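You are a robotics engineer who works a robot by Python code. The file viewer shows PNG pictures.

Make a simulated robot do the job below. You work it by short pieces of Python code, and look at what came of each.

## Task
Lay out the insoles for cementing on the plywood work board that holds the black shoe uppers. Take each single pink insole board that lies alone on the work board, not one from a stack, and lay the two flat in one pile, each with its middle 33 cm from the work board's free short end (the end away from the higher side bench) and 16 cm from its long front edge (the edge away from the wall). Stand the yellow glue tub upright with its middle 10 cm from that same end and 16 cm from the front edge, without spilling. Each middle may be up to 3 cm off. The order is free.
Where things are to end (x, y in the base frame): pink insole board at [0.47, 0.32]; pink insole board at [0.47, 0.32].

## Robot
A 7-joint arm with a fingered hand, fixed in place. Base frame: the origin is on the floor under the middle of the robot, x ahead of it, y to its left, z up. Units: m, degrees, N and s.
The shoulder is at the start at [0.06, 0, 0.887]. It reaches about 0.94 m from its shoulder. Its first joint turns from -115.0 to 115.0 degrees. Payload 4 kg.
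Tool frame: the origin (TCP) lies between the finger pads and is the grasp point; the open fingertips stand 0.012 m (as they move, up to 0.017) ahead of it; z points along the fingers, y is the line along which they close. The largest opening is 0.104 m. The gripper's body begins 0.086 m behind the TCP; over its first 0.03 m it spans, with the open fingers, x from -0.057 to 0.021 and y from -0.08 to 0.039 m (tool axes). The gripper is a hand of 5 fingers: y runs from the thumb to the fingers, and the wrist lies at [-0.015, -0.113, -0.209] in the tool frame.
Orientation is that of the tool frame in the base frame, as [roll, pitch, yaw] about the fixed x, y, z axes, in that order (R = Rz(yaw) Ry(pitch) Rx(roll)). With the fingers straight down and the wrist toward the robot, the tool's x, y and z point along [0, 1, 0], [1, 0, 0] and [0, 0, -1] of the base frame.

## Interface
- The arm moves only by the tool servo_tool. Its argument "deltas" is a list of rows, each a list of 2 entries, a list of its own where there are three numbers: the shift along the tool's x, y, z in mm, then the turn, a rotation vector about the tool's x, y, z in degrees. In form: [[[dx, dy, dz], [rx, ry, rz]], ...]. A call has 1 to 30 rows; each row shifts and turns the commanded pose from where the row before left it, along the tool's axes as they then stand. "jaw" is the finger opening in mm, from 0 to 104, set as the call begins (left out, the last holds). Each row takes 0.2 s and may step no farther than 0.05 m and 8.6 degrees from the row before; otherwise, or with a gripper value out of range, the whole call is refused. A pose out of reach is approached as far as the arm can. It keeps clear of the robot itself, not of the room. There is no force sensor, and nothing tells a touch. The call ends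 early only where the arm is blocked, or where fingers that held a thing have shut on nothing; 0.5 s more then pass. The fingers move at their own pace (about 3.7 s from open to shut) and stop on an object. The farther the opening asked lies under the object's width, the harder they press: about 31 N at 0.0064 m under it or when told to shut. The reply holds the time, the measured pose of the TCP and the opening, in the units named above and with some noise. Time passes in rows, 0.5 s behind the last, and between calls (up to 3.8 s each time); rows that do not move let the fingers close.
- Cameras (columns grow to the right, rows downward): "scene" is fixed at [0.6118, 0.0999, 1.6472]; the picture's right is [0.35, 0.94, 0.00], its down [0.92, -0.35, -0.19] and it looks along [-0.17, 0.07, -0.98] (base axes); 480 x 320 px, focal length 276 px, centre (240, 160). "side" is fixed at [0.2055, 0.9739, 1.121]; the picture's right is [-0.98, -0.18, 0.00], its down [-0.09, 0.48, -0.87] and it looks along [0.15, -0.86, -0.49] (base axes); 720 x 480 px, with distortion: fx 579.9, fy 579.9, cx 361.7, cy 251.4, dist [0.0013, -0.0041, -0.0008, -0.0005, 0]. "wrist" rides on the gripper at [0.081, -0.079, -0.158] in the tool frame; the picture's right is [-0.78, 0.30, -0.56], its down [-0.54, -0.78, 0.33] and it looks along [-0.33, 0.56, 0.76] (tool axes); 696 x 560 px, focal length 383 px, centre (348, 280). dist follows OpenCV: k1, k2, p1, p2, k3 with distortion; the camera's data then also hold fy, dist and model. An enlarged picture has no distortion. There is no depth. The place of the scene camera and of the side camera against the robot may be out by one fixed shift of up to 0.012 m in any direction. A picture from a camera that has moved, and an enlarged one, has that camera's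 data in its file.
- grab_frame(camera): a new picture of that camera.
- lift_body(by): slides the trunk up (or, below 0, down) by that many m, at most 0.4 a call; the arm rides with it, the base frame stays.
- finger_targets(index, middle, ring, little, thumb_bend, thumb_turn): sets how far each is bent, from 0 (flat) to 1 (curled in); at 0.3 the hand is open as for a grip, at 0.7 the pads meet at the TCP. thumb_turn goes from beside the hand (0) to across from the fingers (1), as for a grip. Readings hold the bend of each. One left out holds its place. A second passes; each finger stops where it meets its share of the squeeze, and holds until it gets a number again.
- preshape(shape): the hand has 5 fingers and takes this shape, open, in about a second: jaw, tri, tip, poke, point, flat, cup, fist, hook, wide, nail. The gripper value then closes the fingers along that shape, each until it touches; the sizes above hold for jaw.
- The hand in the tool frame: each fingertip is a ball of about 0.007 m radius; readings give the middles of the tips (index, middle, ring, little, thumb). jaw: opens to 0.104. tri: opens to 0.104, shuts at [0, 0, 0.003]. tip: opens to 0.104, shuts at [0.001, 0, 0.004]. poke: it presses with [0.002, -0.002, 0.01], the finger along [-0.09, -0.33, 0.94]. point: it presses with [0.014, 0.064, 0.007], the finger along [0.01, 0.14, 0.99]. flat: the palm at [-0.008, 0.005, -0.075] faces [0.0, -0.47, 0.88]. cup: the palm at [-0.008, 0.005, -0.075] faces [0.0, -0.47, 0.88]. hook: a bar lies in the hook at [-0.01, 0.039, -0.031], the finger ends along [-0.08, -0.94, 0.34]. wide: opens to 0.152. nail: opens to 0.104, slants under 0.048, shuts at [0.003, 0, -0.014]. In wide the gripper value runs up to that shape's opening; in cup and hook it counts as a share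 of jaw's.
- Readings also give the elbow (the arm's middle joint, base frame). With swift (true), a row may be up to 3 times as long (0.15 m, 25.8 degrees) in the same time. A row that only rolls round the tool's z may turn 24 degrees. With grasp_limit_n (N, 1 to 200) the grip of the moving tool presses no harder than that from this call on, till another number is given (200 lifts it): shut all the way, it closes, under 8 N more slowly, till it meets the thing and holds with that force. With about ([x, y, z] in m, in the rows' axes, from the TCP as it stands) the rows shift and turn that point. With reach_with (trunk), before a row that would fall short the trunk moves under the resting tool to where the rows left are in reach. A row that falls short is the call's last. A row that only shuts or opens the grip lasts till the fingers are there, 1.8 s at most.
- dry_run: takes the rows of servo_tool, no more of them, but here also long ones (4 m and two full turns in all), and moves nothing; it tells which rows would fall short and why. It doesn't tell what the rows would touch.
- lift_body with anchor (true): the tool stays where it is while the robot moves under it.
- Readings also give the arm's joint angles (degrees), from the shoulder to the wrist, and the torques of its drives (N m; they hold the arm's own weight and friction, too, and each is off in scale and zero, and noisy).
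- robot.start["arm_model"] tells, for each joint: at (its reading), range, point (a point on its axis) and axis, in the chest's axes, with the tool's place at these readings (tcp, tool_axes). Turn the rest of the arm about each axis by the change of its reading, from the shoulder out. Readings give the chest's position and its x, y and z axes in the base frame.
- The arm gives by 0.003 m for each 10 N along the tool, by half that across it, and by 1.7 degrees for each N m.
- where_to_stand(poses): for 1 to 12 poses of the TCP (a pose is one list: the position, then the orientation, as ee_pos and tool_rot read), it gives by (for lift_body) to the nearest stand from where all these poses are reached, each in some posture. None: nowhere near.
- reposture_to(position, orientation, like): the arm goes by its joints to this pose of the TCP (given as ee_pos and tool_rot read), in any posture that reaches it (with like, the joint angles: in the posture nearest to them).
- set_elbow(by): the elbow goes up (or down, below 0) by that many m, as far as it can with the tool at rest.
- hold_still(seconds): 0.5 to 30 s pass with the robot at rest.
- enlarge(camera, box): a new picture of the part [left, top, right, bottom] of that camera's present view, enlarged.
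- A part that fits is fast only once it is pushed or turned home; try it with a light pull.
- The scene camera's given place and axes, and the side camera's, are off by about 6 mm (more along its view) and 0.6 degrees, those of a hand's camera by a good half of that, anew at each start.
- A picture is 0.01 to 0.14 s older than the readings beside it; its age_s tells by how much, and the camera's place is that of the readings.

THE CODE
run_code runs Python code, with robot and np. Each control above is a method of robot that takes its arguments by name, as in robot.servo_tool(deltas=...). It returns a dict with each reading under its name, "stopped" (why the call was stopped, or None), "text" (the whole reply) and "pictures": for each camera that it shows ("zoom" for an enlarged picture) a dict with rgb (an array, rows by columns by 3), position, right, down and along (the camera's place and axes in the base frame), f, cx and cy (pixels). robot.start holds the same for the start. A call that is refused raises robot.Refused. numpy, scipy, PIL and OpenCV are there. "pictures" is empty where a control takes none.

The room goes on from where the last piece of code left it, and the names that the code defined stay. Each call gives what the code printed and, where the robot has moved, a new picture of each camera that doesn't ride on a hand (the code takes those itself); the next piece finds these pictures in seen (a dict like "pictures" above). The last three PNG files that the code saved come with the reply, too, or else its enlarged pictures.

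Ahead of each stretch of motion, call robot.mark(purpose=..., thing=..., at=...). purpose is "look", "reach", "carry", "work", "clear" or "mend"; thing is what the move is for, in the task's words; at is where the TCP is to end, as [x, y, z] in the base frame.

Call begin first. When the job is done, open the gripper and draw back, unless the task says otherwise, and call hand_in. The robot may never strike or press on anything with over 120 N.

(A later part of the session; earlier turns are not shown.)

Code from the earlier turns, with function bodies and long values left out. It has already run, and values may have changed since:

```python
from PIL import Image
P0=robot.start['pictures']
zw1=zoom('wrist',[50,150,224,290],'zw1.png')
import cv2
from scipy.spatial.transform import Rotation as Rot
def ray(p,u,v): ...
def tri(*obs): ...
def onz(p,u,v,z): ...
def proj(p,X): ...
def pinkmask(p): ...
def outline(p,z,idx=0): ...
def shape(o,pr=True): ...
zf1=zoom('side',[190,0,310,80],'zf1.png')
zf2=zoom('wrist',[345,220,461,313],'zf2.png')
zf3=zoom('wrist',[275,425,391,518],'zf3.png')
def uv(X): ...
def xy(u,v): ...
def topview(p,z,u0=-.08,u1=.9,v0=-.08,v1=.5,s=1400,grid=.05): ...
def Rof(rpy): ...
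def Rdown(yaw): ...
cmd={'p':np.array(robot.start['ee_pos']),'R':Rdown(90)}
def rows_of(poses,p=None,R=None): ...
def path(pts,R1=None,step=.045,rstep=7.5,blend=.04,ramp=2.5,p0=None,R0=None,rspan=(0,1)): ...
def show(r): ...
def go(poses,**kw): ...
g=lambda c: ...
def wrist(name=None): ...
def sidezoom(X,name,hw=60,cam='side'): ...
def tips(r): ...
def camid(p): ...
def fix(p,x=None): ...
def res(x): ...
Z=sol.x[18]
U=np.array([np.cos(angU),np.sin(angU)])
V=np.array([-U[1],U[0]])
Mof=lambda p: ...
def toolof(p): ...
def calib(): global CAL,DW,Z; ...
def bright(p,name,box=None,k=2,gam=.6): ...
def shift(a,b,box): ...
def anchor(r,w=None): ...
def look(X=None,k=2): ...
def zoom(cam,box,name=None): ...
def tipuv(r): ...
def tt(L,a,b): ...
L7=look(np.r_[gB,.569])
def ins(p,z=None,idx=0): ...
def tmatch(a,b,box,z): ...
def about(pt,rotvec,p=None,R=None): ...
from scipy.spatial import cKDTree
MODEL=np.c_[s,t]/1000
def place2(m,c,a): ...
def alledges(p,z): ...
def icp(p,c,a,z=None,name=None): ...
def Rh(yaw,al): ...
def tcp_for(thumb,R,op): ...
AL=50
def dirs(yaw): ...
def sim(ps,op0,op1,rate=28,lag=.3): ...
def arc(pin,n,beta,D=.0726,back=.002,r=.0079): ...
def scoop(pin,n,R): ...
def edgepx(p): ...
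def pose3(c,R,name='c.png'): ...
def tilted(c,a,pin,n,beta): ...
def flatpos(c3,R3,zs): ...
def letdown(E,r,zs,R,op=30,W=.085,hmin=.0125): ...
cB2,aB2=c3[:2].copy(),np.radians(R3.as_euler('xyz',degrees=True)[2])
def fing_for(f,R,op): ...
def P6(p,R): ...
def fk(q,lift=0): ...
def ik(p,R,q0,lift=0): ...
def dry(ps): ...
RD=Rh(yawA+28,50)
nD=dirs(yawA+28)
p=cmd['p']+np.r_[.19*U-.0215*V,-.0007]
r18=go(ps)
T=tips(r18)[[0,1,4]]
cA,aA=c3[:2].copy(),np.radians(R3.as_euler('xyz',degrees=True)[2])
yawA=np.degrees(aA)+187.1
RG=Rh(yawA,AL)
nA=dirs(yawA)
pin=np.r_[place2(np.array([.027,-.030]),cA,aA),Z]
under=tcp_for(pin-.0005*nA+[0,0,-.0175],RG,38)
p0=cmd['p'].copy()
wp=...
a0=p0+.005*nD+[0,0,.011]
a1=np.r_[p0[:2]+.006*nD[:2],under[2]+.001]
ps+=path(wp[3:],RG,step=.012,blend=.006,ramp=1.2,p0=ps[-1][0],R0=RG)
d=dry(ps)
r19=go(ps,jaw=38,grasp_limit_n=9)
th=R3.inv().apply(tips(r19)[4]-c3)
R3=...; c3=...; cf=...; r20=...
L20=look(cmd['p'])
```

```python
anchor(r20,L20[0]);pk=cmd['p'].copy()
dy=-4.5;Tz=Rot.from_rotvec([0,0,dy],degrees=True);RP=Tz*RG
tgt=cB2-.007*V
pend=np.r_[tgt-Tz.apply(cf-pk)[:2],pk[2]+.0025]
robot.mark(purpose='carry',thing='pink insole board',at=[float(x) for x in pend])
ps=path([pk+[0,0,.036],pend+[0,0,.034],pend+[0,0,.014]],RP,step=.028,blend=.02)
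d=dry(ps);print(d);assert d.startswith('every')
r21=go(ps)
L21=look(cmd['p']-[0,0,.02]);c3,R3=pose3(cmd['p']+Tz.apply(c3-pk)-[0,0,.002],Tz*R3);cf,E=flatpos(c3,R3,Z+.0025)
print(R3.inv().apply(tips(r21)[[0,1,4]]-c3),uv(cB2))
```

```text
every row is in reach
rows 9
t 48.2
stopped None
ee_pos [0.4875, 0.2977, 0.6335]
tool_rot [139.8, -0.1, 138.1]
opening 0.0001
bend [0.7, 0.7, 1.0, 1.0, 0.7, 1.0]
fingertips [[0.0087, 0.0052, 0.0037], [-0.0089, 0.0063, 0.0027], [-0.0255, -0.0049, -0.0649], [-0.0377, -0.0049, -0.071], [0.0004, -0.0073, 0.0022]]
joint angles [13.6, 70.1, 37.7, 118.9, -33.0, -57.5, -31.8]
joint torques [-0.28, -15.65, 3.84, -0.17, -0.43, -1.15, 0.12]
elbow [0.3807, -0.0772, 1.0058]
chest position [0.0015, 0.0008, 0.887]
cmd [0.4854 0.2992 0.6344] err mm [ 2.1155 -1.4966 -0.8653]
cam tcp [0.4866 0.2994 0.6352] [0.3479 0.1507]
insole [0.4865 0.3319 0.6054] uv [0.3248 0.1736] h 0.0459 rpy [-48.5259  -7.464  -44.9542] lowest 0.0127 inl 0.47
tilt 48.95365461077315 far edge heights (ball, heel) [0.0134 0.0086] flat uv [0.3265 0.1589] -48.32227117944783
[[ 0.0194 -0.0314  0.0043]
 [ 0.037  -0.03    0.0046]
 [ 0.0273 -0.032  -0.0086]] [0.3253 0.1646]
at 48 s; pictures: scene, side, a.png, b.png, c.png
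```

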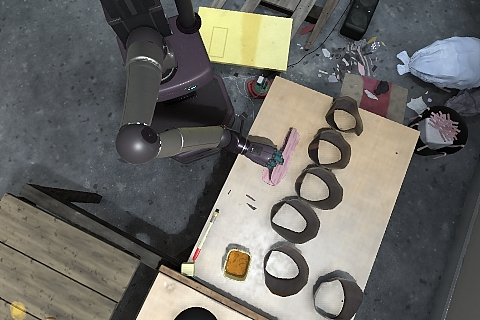

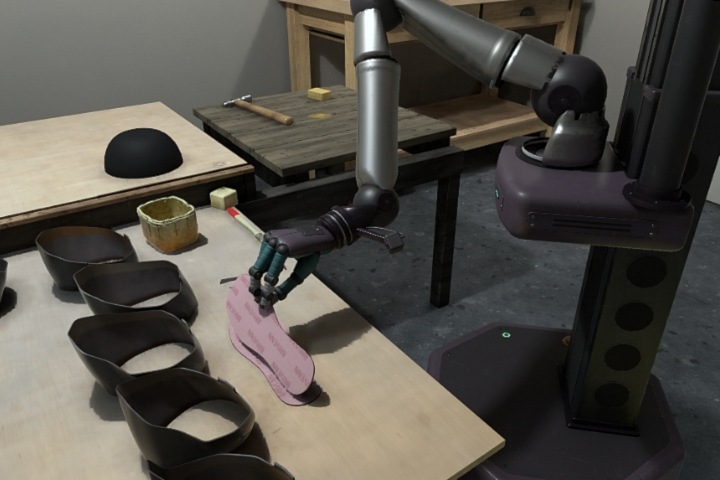

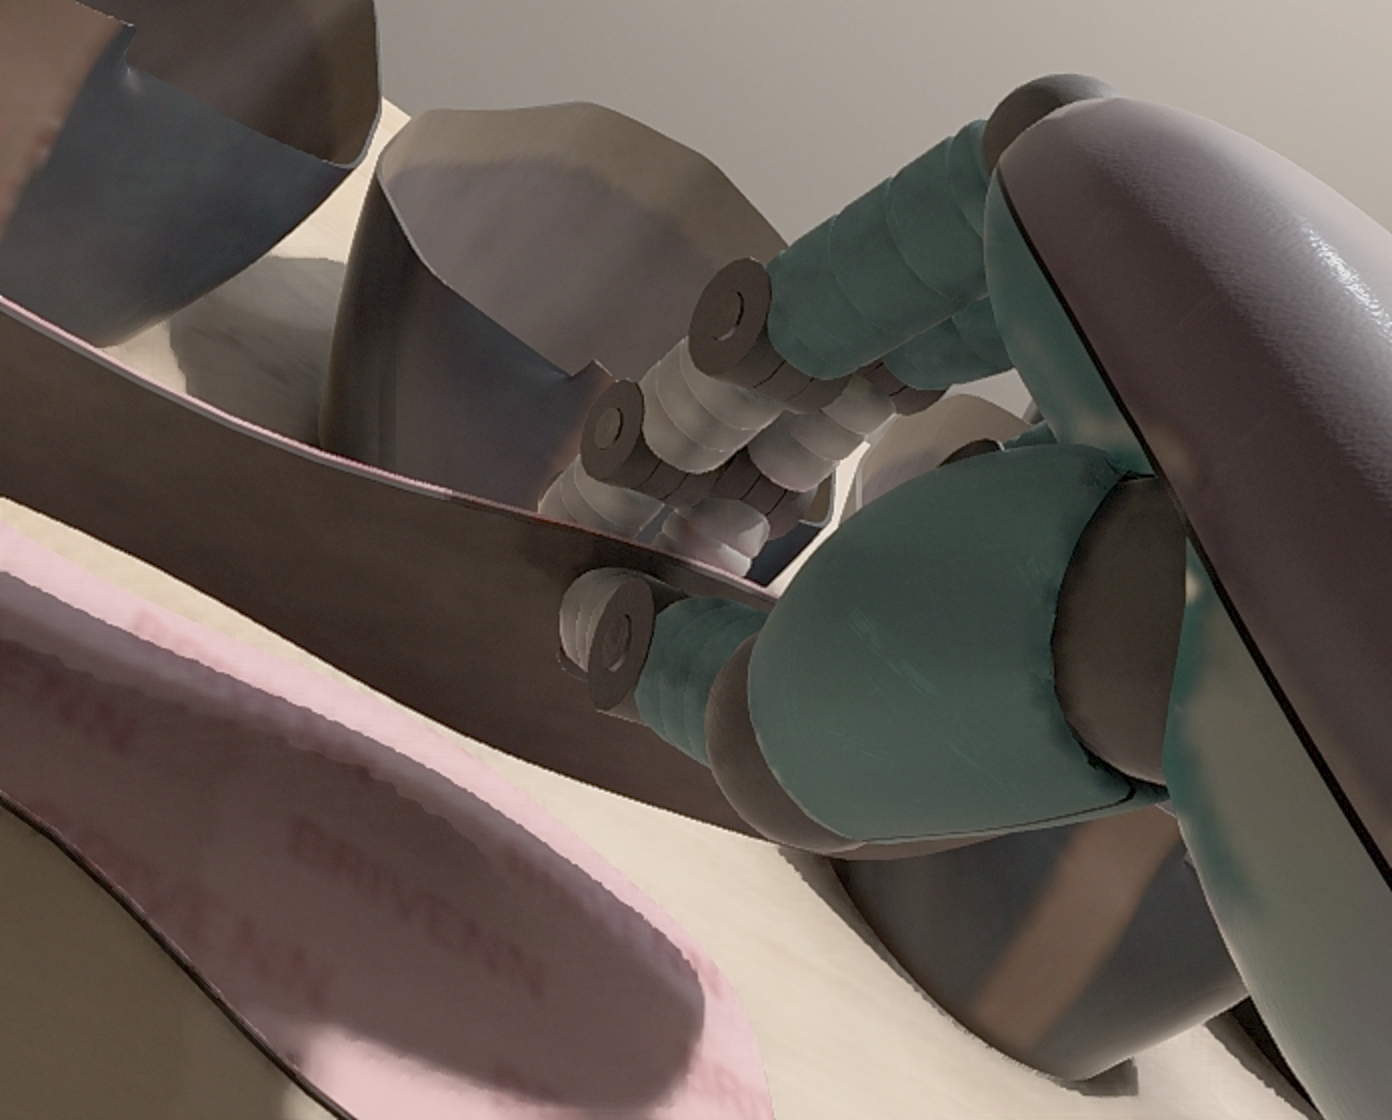

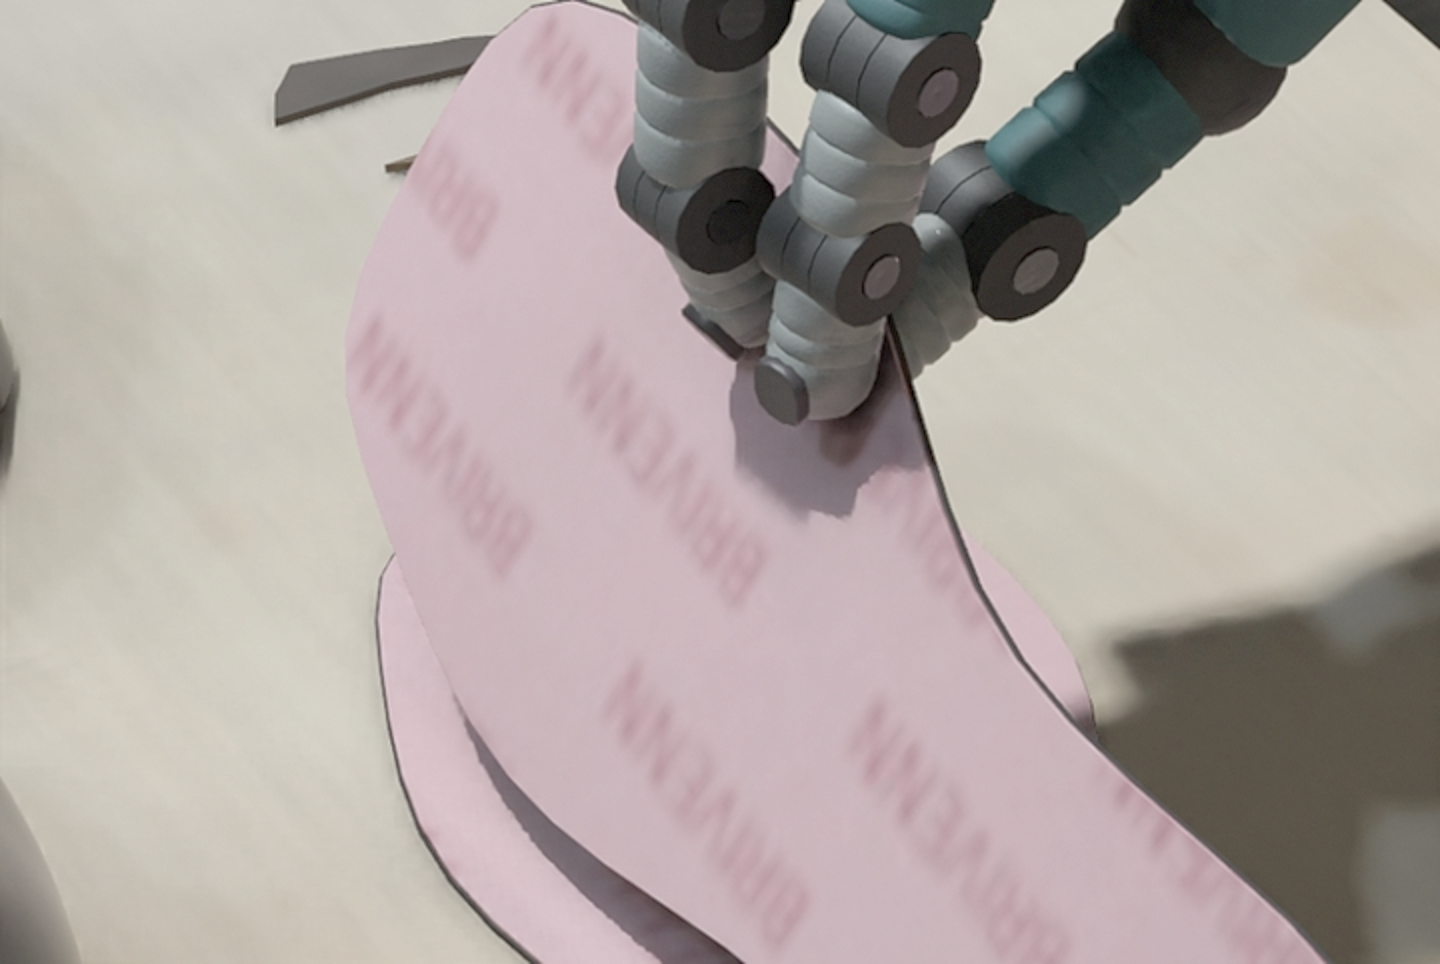

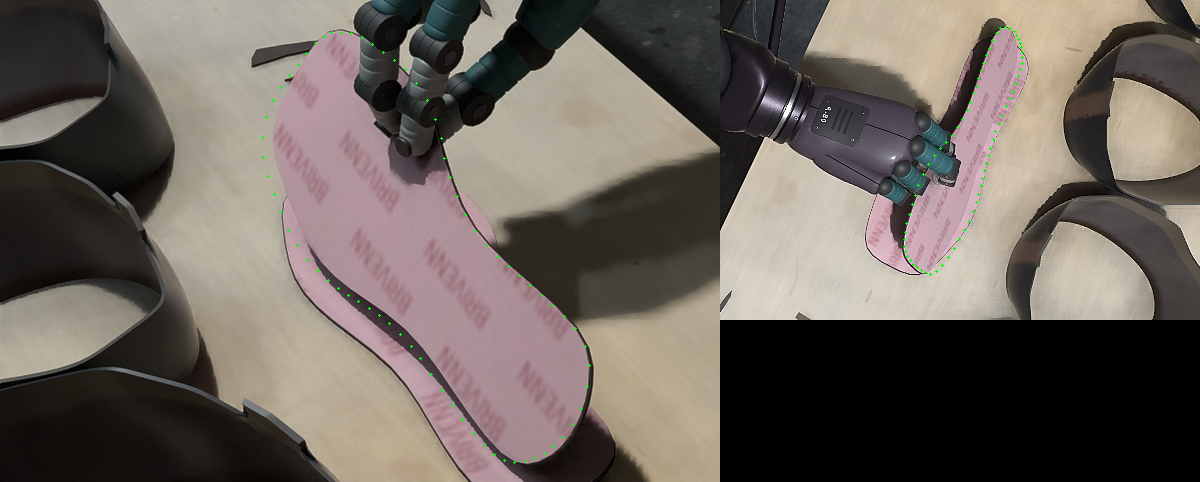

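```python
EXCL=np.c_[place2(MODEL,cB2,aB2),np.full(len(MODEL),Z+.002)]
def edgepx(p):
    m=cv2.morphologyEx(pinkmask(p),cv2.MORPH_OPEN,np.ones((3,3)))
    cs,_=cv2.findContours(m,cv2.RETR_LIST,cv2.CHAIN_APPROX_NONE)
    e=np.vstack([c[:,0,:]+.5 for c in cs if len(c)>60])
    if EXCL is not None: e=e[cKDTree(proj(fix(p),EXCL)).query(e)[0]>2.5]
    return cKDTree(e)
ax=RP.apply([1,0,0]);Tt=Rot.from_rotvec(ax*np.radians(5))
c3,R3=pose3(cmd['p']+Tt.apply(c3-cmd['p']),Tt*R3);cf,E=flatpos(c3,R3,Z+.0025)
print(R3.inv().apply(tips(r21)[[0,1,4]]-c3),uv(cB2))
```

```text
insole [0.4853 0.3289 0.6029] uv [0.3261 0.1708] h 0.0434 rpy [-56.1817  -7.345  -44.9101] lowest 0.0083 inl 0.61
tilt 56.4960515240582 far edge heights (ball, heel) [0.0076 0.0044] flat uv [0.3277 0.1516] -48.83426715129322
[[ 0.0184 -0.0323  0.0039]
 [ 0.036  -0.031   0.0044]
 [ 0.0263 -0.0312 -0.0089]] [0.3253 0.1646]
at 48 s; pictures: c.png
```

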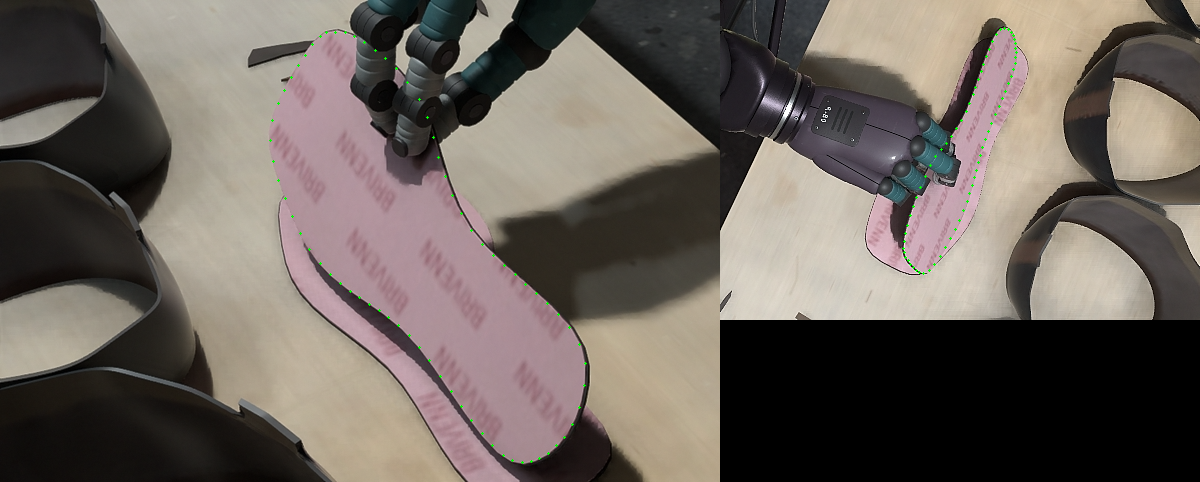

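```python
anchor(r21,L21[0])
RP=Rot.from_rotvec([0,0,-1.5],degrees=True)*RP
dd=np.r_[.006*V-.002*U,-.0085]
r22=go(path([cmd['p']+dd*[1,1,.4],cmd['p']+dd],RP,step=.005,rstep=2.6,ramp=1.2,blend=.004))
c3,R3=pose3(c3+dd+[0,0,.002],Rot.from_rotvec([0,0,-.02])*R3);cf,E=flatpos(c3,R3,Z+.0025)
th=R3.inv().apply(tips(r22)[4]-c3);print('thumb',th)
ps=letdown(E,r22,Z+.0025,RP,hmin=.0135);sim(ps,2,30)
if abs(E[:,2]-Z-.0025).max()<.003 and np.linalg.norm(cf[:2]-cB2)<.012:
    robot.mark(purpose='clear',thing='pink insole board',at=[float(x) for x in ps[-1][0]])
    r23=go(ps,jaw=30)
    L23=look(np.r_[cB2,Z+.01]);sidezoom(np.r_[cB2,Z],'c.png',95)
```

```text
rows 4
t 49.8
stopped None
ee_pos [0.4879, 0.3042, 0.6264]
tool_rot [139.8, -0.2, 136.7]
opening 0.0001
bend [0.7, 0.7, 1.0, 1.0, 0.7, 1.0]
fingertips [[0.0087, 0.0052, 0.0037], [-0.0089, 0.0063, 0.0027], [-0.0254, -0.0033, -0.0651], [-0.0377, -0.0049, -0.071], [-0.0008, -0.0076, 0.0032]]
joint angles [12.0, 71.6, 37.5, 118.1, -30.6, -59.1, -33.1]
joint torques [-0.15, -15.74, 3.34, -0.46, -0.5, -1.18, 0.1]
elbow [0.3837, -0.0701, 0.998]
chest position [0.0015, 0.0008, 0.887]
cmd [0.4899 0.3042 0.6258] err mm [-1.9614  0.0158  0.552 ]
insole [0.4871 0.334  0.5952] uv [0.3238 0.1756] h 0.0358 rpy [-55.6582  -6.0389 -45.3545] lowest 0.0031 inl 0.6
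tilt 55.875122816777846 far edge heights (ball, heel) [-0.0006 -0.0009] flat uv [0.325  0.1563] -48.54449630078247
thumb [ 0.025  -0.0311 -0.0078]
rho 0.07183343191834354 0.08868483523128405 [51.9188  7.125 ]
0 16 thumb [348. 145.  55.] fingers [347. 169.  74.]
1 22 thumb [349. 137.  51.] fingers [348. 166.  74.]
2 27 thumb [349. 129.  46.] fingers [348. 162.  72.]
3 30 thumb [350. 123.  39.] fingers [348. 158.  67.]
4 30 thumb [350. 117.  30.] fingers [349. 152.  58.]
5 30 thumb [350. 113.  21.] fingers [349. 148.  49.]
6 30 thumb [350. 109.  16.] fingers [349. 145.  44.]
7 30 thumb [351. 104.  14.] fingers [350. 139.  42.]
8 30 thumb [351.  98.  14.] fingers [350. 133.  42.]
9 30 thumb [352.  90.  14.] fingers [351. 125.  42.]
10 30 thumb [352.  84.  14.] fingers [351. 119.  42.]
rows 11
t 52.4
stopped None
ee_pos [0.4526, 0.2599, 0.5897]
tool_rot [139.8, -0.2, 136.7]
opening 0.0306
bend [0.58, 0.59, 0.95, 0.96, 0.58, 1.0]
fingertips [[0.0084, 0.0228, 0.0035], [-0.0087, 0.0222, 0.0039], [-0.0245, -0.0067, -0.0548], [-0.0368, -0.008, -0.0616], [0.0001, -0.0225, 0.0028]]
joint angles [15.9, 76.7, 31.0, 122.2, -39.1, -66.2, -33.9]
joint torques [0.12, -15.43, 3.07, 1.09, -0.51, -1.21, 0.04]
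elbow [0.3881, -0.0935, 0.9681]
chest position [0.0014, 0.0007, 0.887]
cmd [0.453  0.2605 0.5904] err mm [-0.3548 -0.5682 -0.6566]
cam tcp [0.4519 0.2594 0.592 ] [0.3516 0.0979]
at 52 s; pictures: scene, side, a.png, b.png, c.png
```

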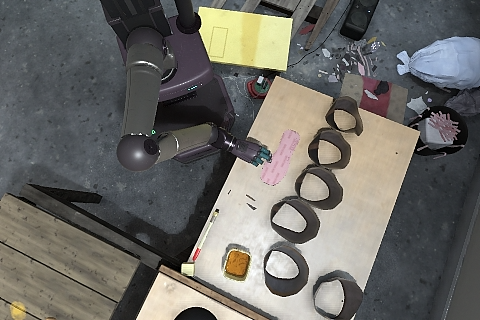

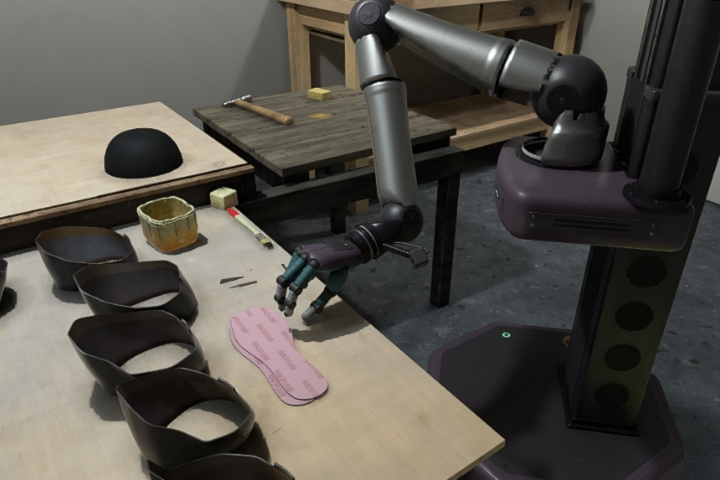

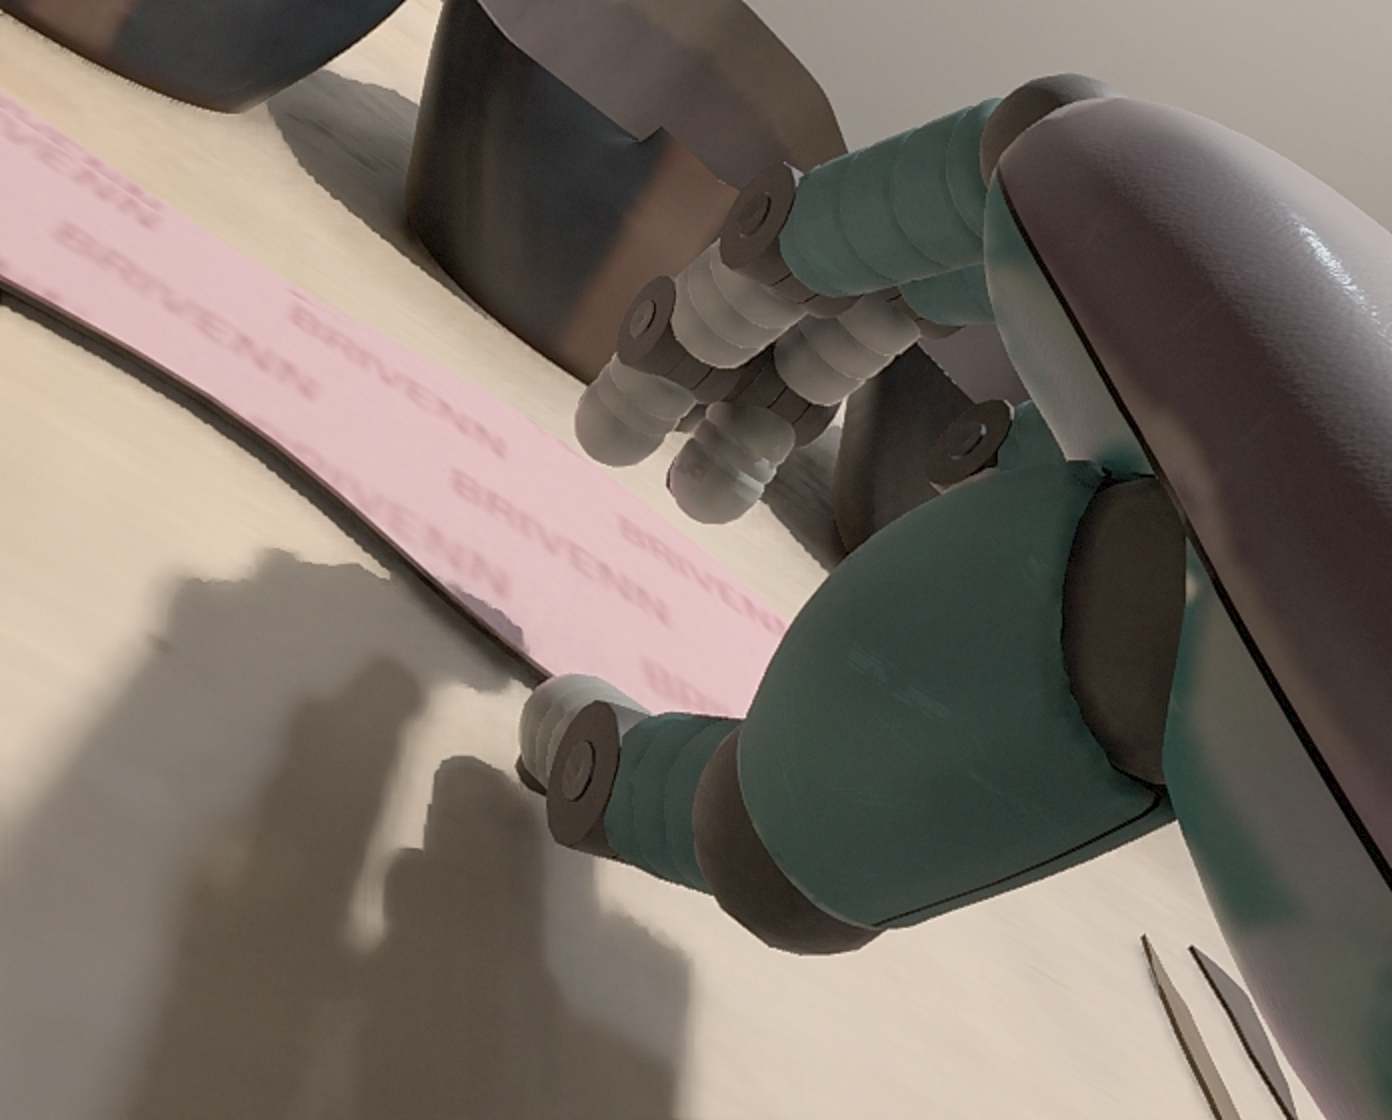

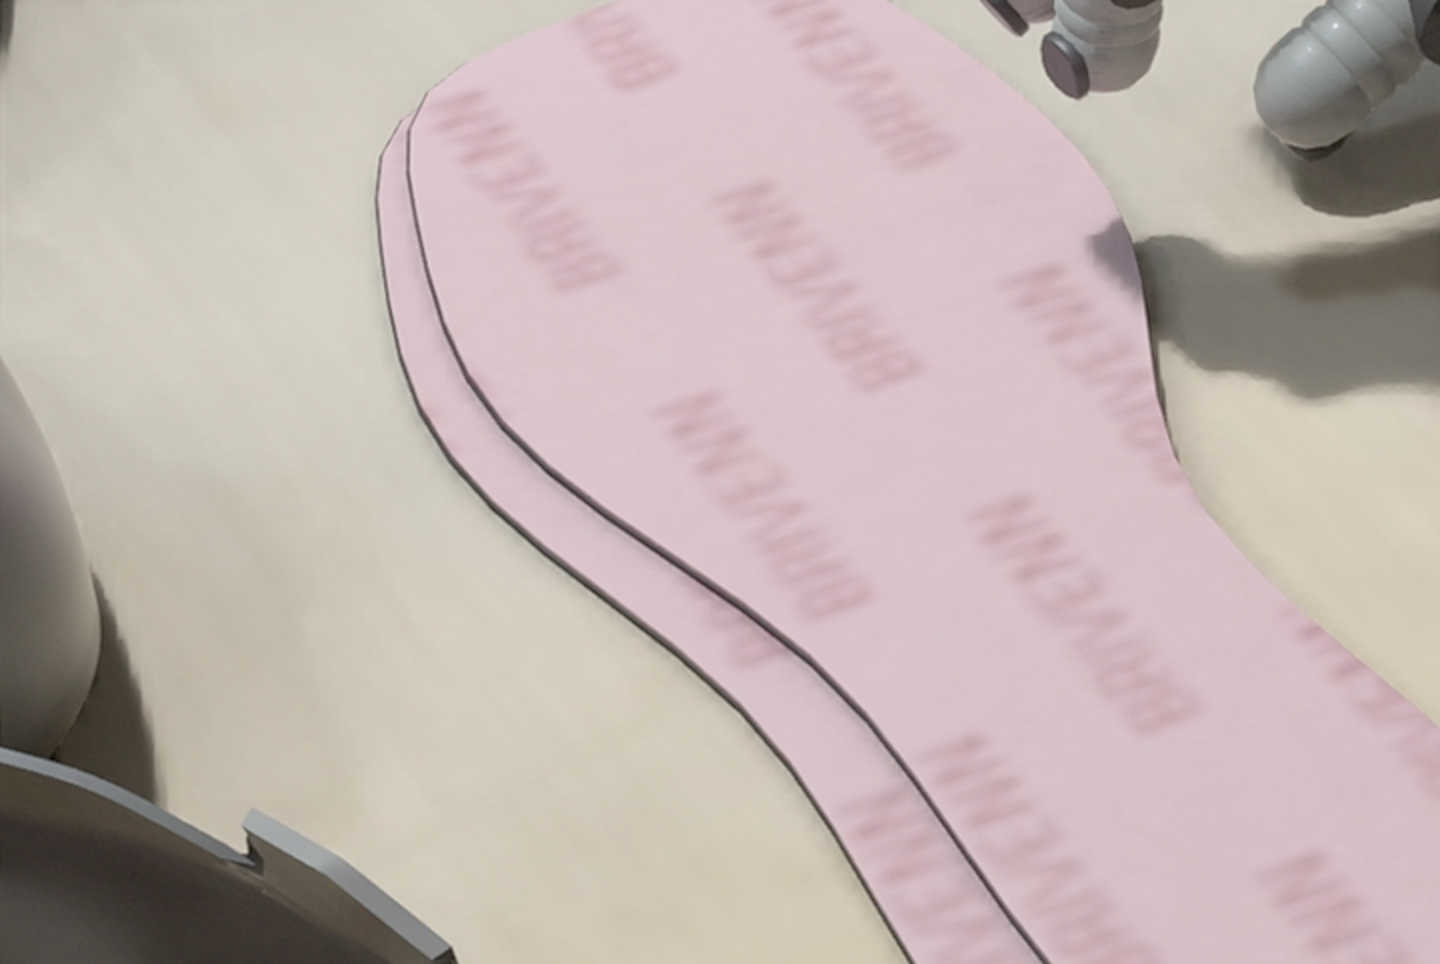

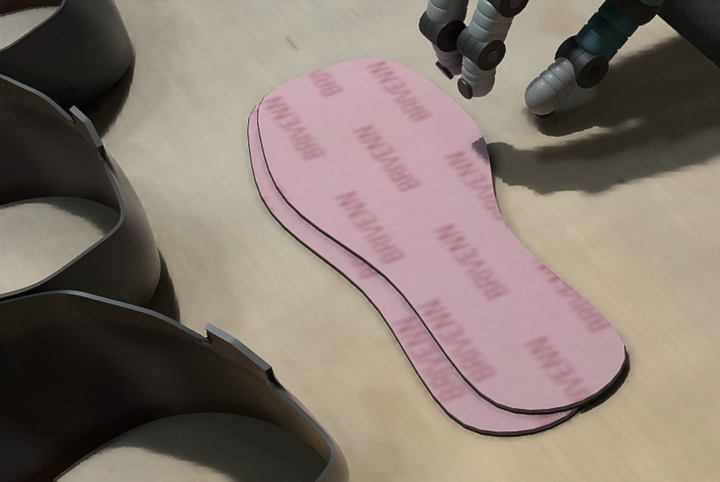

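```python
c3,R3=pose3(np.r_[cB2-.008*V,Z+.0045],Rot.from_rotvec([0,0,np.radians(-47)]))
anchor(r23,L23[0])
ts=zoom('scene',[190,225,295,295]);td=zoom('side',[95,175,245,275]);tw=fix(zw1);tw['position']=tw['position']+DW[0]
rows_=[]
for h in(.06,.07,.08):
    rows_.append(np.hstack([topview(q,Z+h,.66,.82,.09,.24,2600,.02) for q in(fix(ts),fix(td),tw)]))
Image.fromarray(np.vstack(rows_)).save('a.png')
```

```text
insole [0.4756 0.3179 0.5636] uv [0.327  0.1561] h 0.0042 rpy [  0.4044   0.0373 -47.2715] lowest 0.0038 inl 0.66
at 52 s; pictures: c.png, a.png
```

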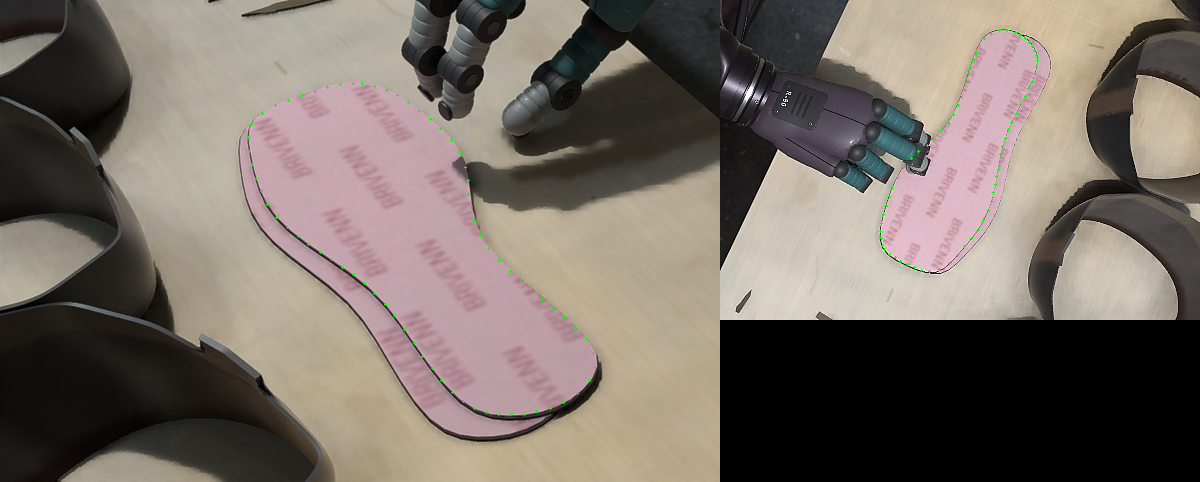

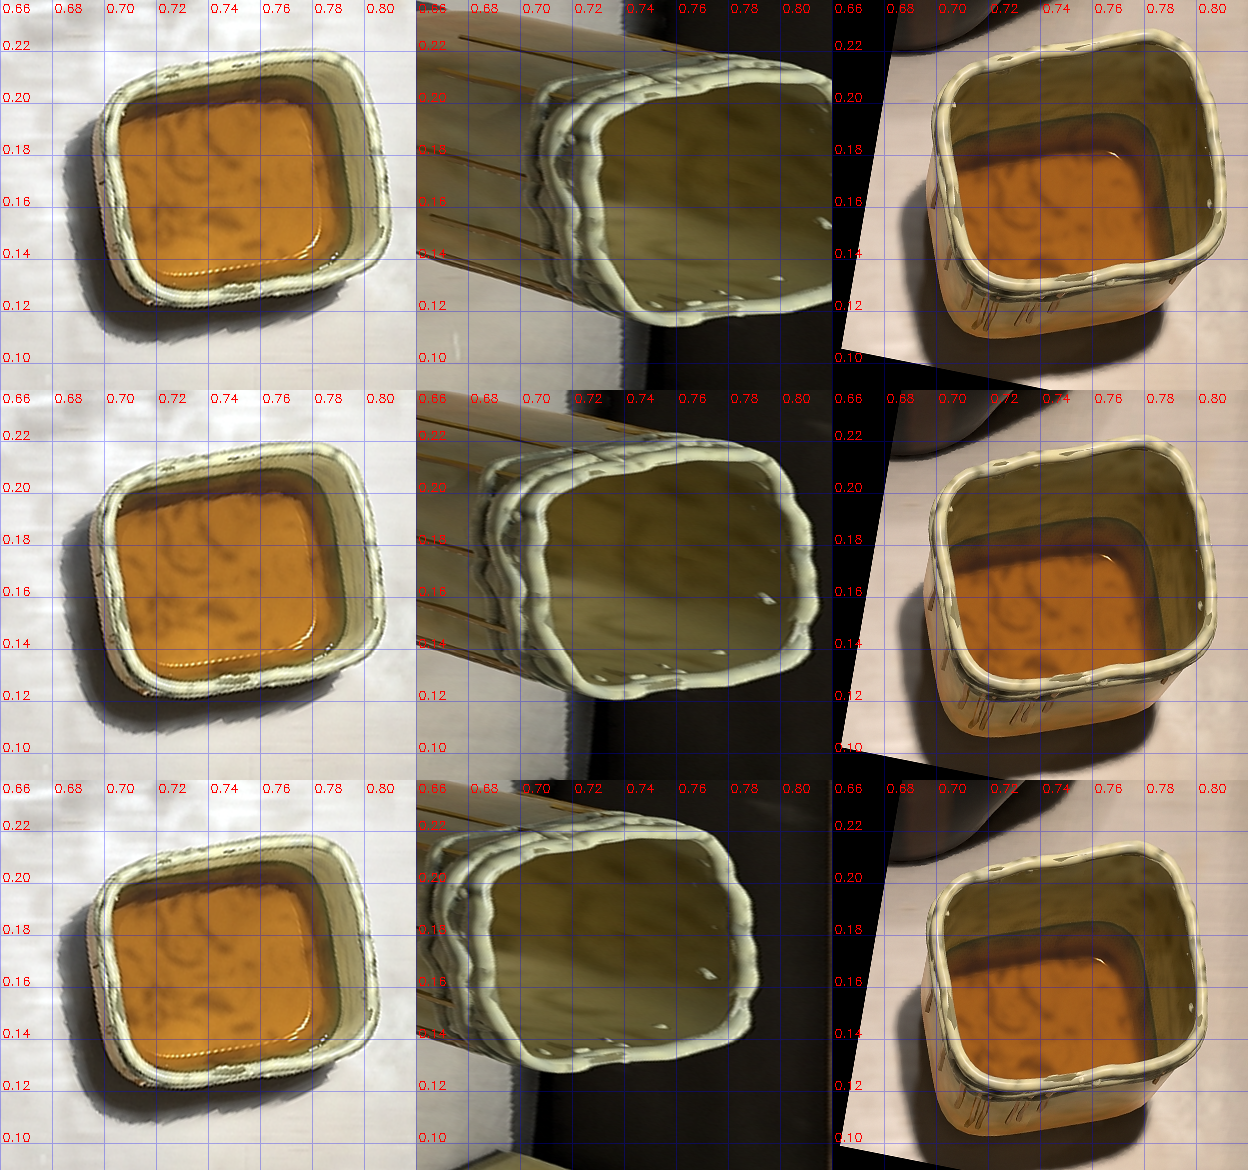

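```python
def intool(w,X): t,R=toolof(w);return np.round(R.inv().apply(X-t)*1000,1)
for nm,a,b in(('tip',(zf2,150,287),(zf1,175,377)),('DIP',(zf2,176,217),(zf1,176,333)),('PIP',(zf2,308,174),(zf1,190,259)),('thumb',(zf3,215,335),(zf1,522,383)),('IP',(zf3,277,204),(zf1,493,321))):
    X,e=tri((fix(a[0]),*a[1:]),(fix(b[0]),*b[1:]));print('104',nm,intool(P0['wrist'],X),e)
for nm,a,b in(('tip',(715,298),(626,557)),('DIP',(735,235),(667,483)),('PIP',(812,183),(716,329)),('thumb',(487,975),(1260,331)),('IP',(523,915),(1288,237))):
    X,e=tri((fix(L7[1]),a[0]/2,a[1]/2),(fix(L7[2]),b[0]/2,b[1]/2));print('91',nm,intool(L7[0],X),e)
sc=zoom('scene',[150,190,345,320])
a=topview(fix(sc),Z+.075,.55,.95,-.03,.35,2200,.02)
b=topview(fix(zoom('scene',[255,70,390,160])),Z+.075,-.04,.24,-.03,.35,2200,.02)
Image.fromarray(np.hstack([b,a])).save('a.png')
X,e=tri((fix(P0['side']),497/2,328/2),(fix(P0['wrist']),311,387));print('side bench corner',X,uv(X),X[2]-Z,e)
```

```text
104 tip [ 6.7 59.   3.2] [0.001, 0.001]
104 DIP [ 14.4  53.9 -12.7] [0.0005, 0.0005]
104 PIP [ 15.9  45.5 -36.2] [0.0004, 0.0004]
104 thumb [  0.5 -58.7   1.4] [0.0012, 0.0012]
104 IP [ 10.4 -53.3 -19.6] [0.0007, 0.0007]
91 tip [-0.7 52.9  4.7] [0.0002, 0.0002]
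91 DIP [  8.5  51.8 -12.2] [0.0002, 0.0002]
91 PIP [ 12.6  46.4 -36.8] [0.0005, 0.0005]
91 thumb [ -1.1 -53.4   4.2] [0.001, 0.001]
91 IP [  9.1 -50.  -18.3] [0.0009, 0.0009]
side bench corner [ 0.7114 -0.2336  0.6335] [ 0.8837 -0.0672] 0.0740350462698165 [0.0003, 0.0003]
at 52 s; pictures: a.png
```

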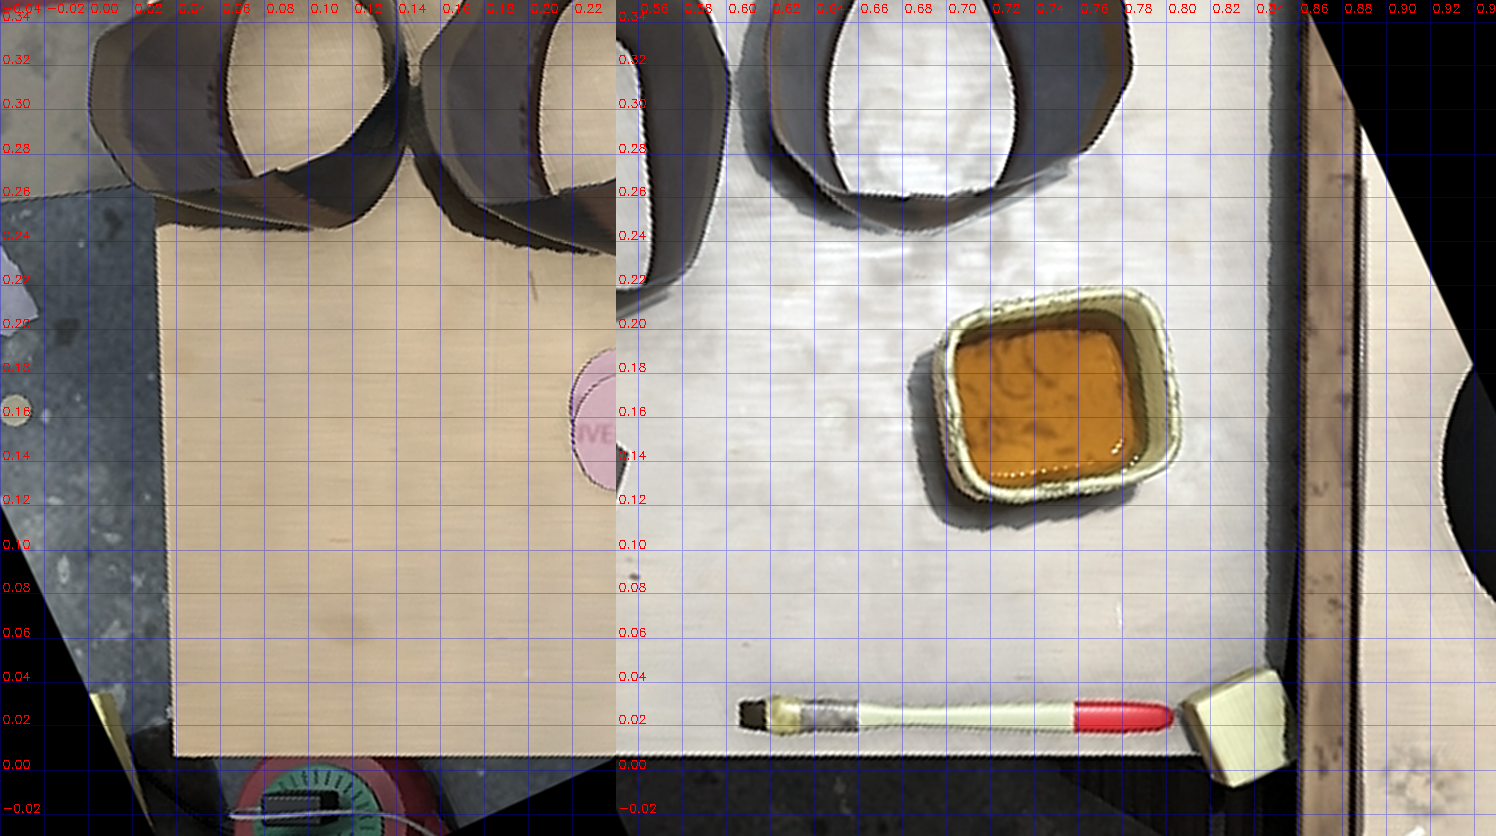

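```python
cT=xy(.7525,.171);HT=.072;RU=Rdown(144)
hov=np.r_[cT,Z+HT+.022]
robot.mark(purpose='reach',thing='yellow glue tub',at=[*map(float,cT),float(Z+HT-.014)])
ps=path([np.r_[xy(.37,.092),Z+.085],np.r_[xy(.62,.115),Z+.145],np.r_[xy(.745,.168),Z+.14],hov],RU,step=.045,blend=.06,rspan=(0,.85))
ps[0]=(ps[0][0]+[0,0,.002],ps[0][1])
sim(ps,30,104);d=dry(ps);print(d);assert d.startswith('every')
r24=go(ps,jaw=104)
L24=look(hov-[0,0,.03])
def rimview(L,r,h,u0,v0,name='c.png'):
    q=fix(L[0]);t,R=toolof(L[0]);im=topview(q,Z+h,u0-.09,u0+.09,v0-.09,v0+.09,4500,.01)
    P=lambda X:tuple(int(k) for k in((uv(X)[0]-u0+.09)*4500,(v0+.09-uv(X)[1])*4500))
    for k in(0,1,4):cv2.circle(im,P(t+R.apply(r['fingertips'][k])),33,(0,255,0),2)
    cv2.polylines(im,[np.array([P(t+R.apply([a*.052,b*.044,0])) for a,b in((1,1),(1,-1),(-1,-1),(-1,1))])],True,(255,0,255),1)
    Image.fromarray(im).save(name)
rimview(L24,r24,HT,.7525,.171)
```

```text
0 44 thumb [355.  76.  20.] fingers [353. 123.  57.]
1 50 thumb [364.  71.  41.] fingers [361. 123.  78.]
2 55 thumb [396.  67.  66.] fingers [392. 126. 103.]
3 61 thumb [436.  66.  79.] fingers [431. 133. 115.]
4 66 thumb [476.  66.  90.] fingers [470. 140. 123.]
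5 72 thumb [517.  66. 101.] fingers [509. 147. 131.]
6 78 thumb [558.  66. 113.] fingers [548. 154. 138.]
7 83 thumb [599.  67. 124.] fingers [588. 162. 144.]
8 89 thumb [640.  73. 132.] fingers [627. 175. 146.]
9 94 thumb [680.  83. 136.] fingers [664. 191. 143.]
10 100 thumb [719.  96. 137.] fingers [701. 210. 137.]
11 104 thumb [754. 109. 123.] fingers [736. 227. 122.]
12 104 thumb [760. 112.  99.] fingers [742. 229.  98.]
13 104 thumb [762. 112.  91.] fingers [743. 230.  90.]
every row is in reach
rows 14
t 56.1
stopped None
ee_pos [0.7878, 0.0252, 0.6509]
tool_rot [179.8, 0.2, 143.9]
opening 0.1036
bend [0.3, 0.3, 0.95, 0.96, 0.3, 0.97]
fingertips [[0.0094, 0.0581, 0.0025], [-0.0095, 0.0588, 0.0045], [-0.0245, -0.0067, -0.0548], [-0.0368, -0.008, -0.0616], [-0.0004, -0.0599, 0.0027]]
joint angles [21.8, 90.7, 84.2, 30.9, -56.4, 61.4, -53.3]
joint torques [0.47, -23.44, 3.15, -1.09, 0.58, -0.49, 0.18]
elbow [0.386, -0.1284, 0.8836]
chest position [0.003, -0.0006, 0.8859]
cmd [0.7871 0.0276 0.6535] err mm [ 0.7303 -2.4072 -2.5687]
cam tcp [0.7872 0.0254 0.6512] [0.7541 0.1695]
at 56 s; pictures: scene, side, a.png, b.png, c.png
```

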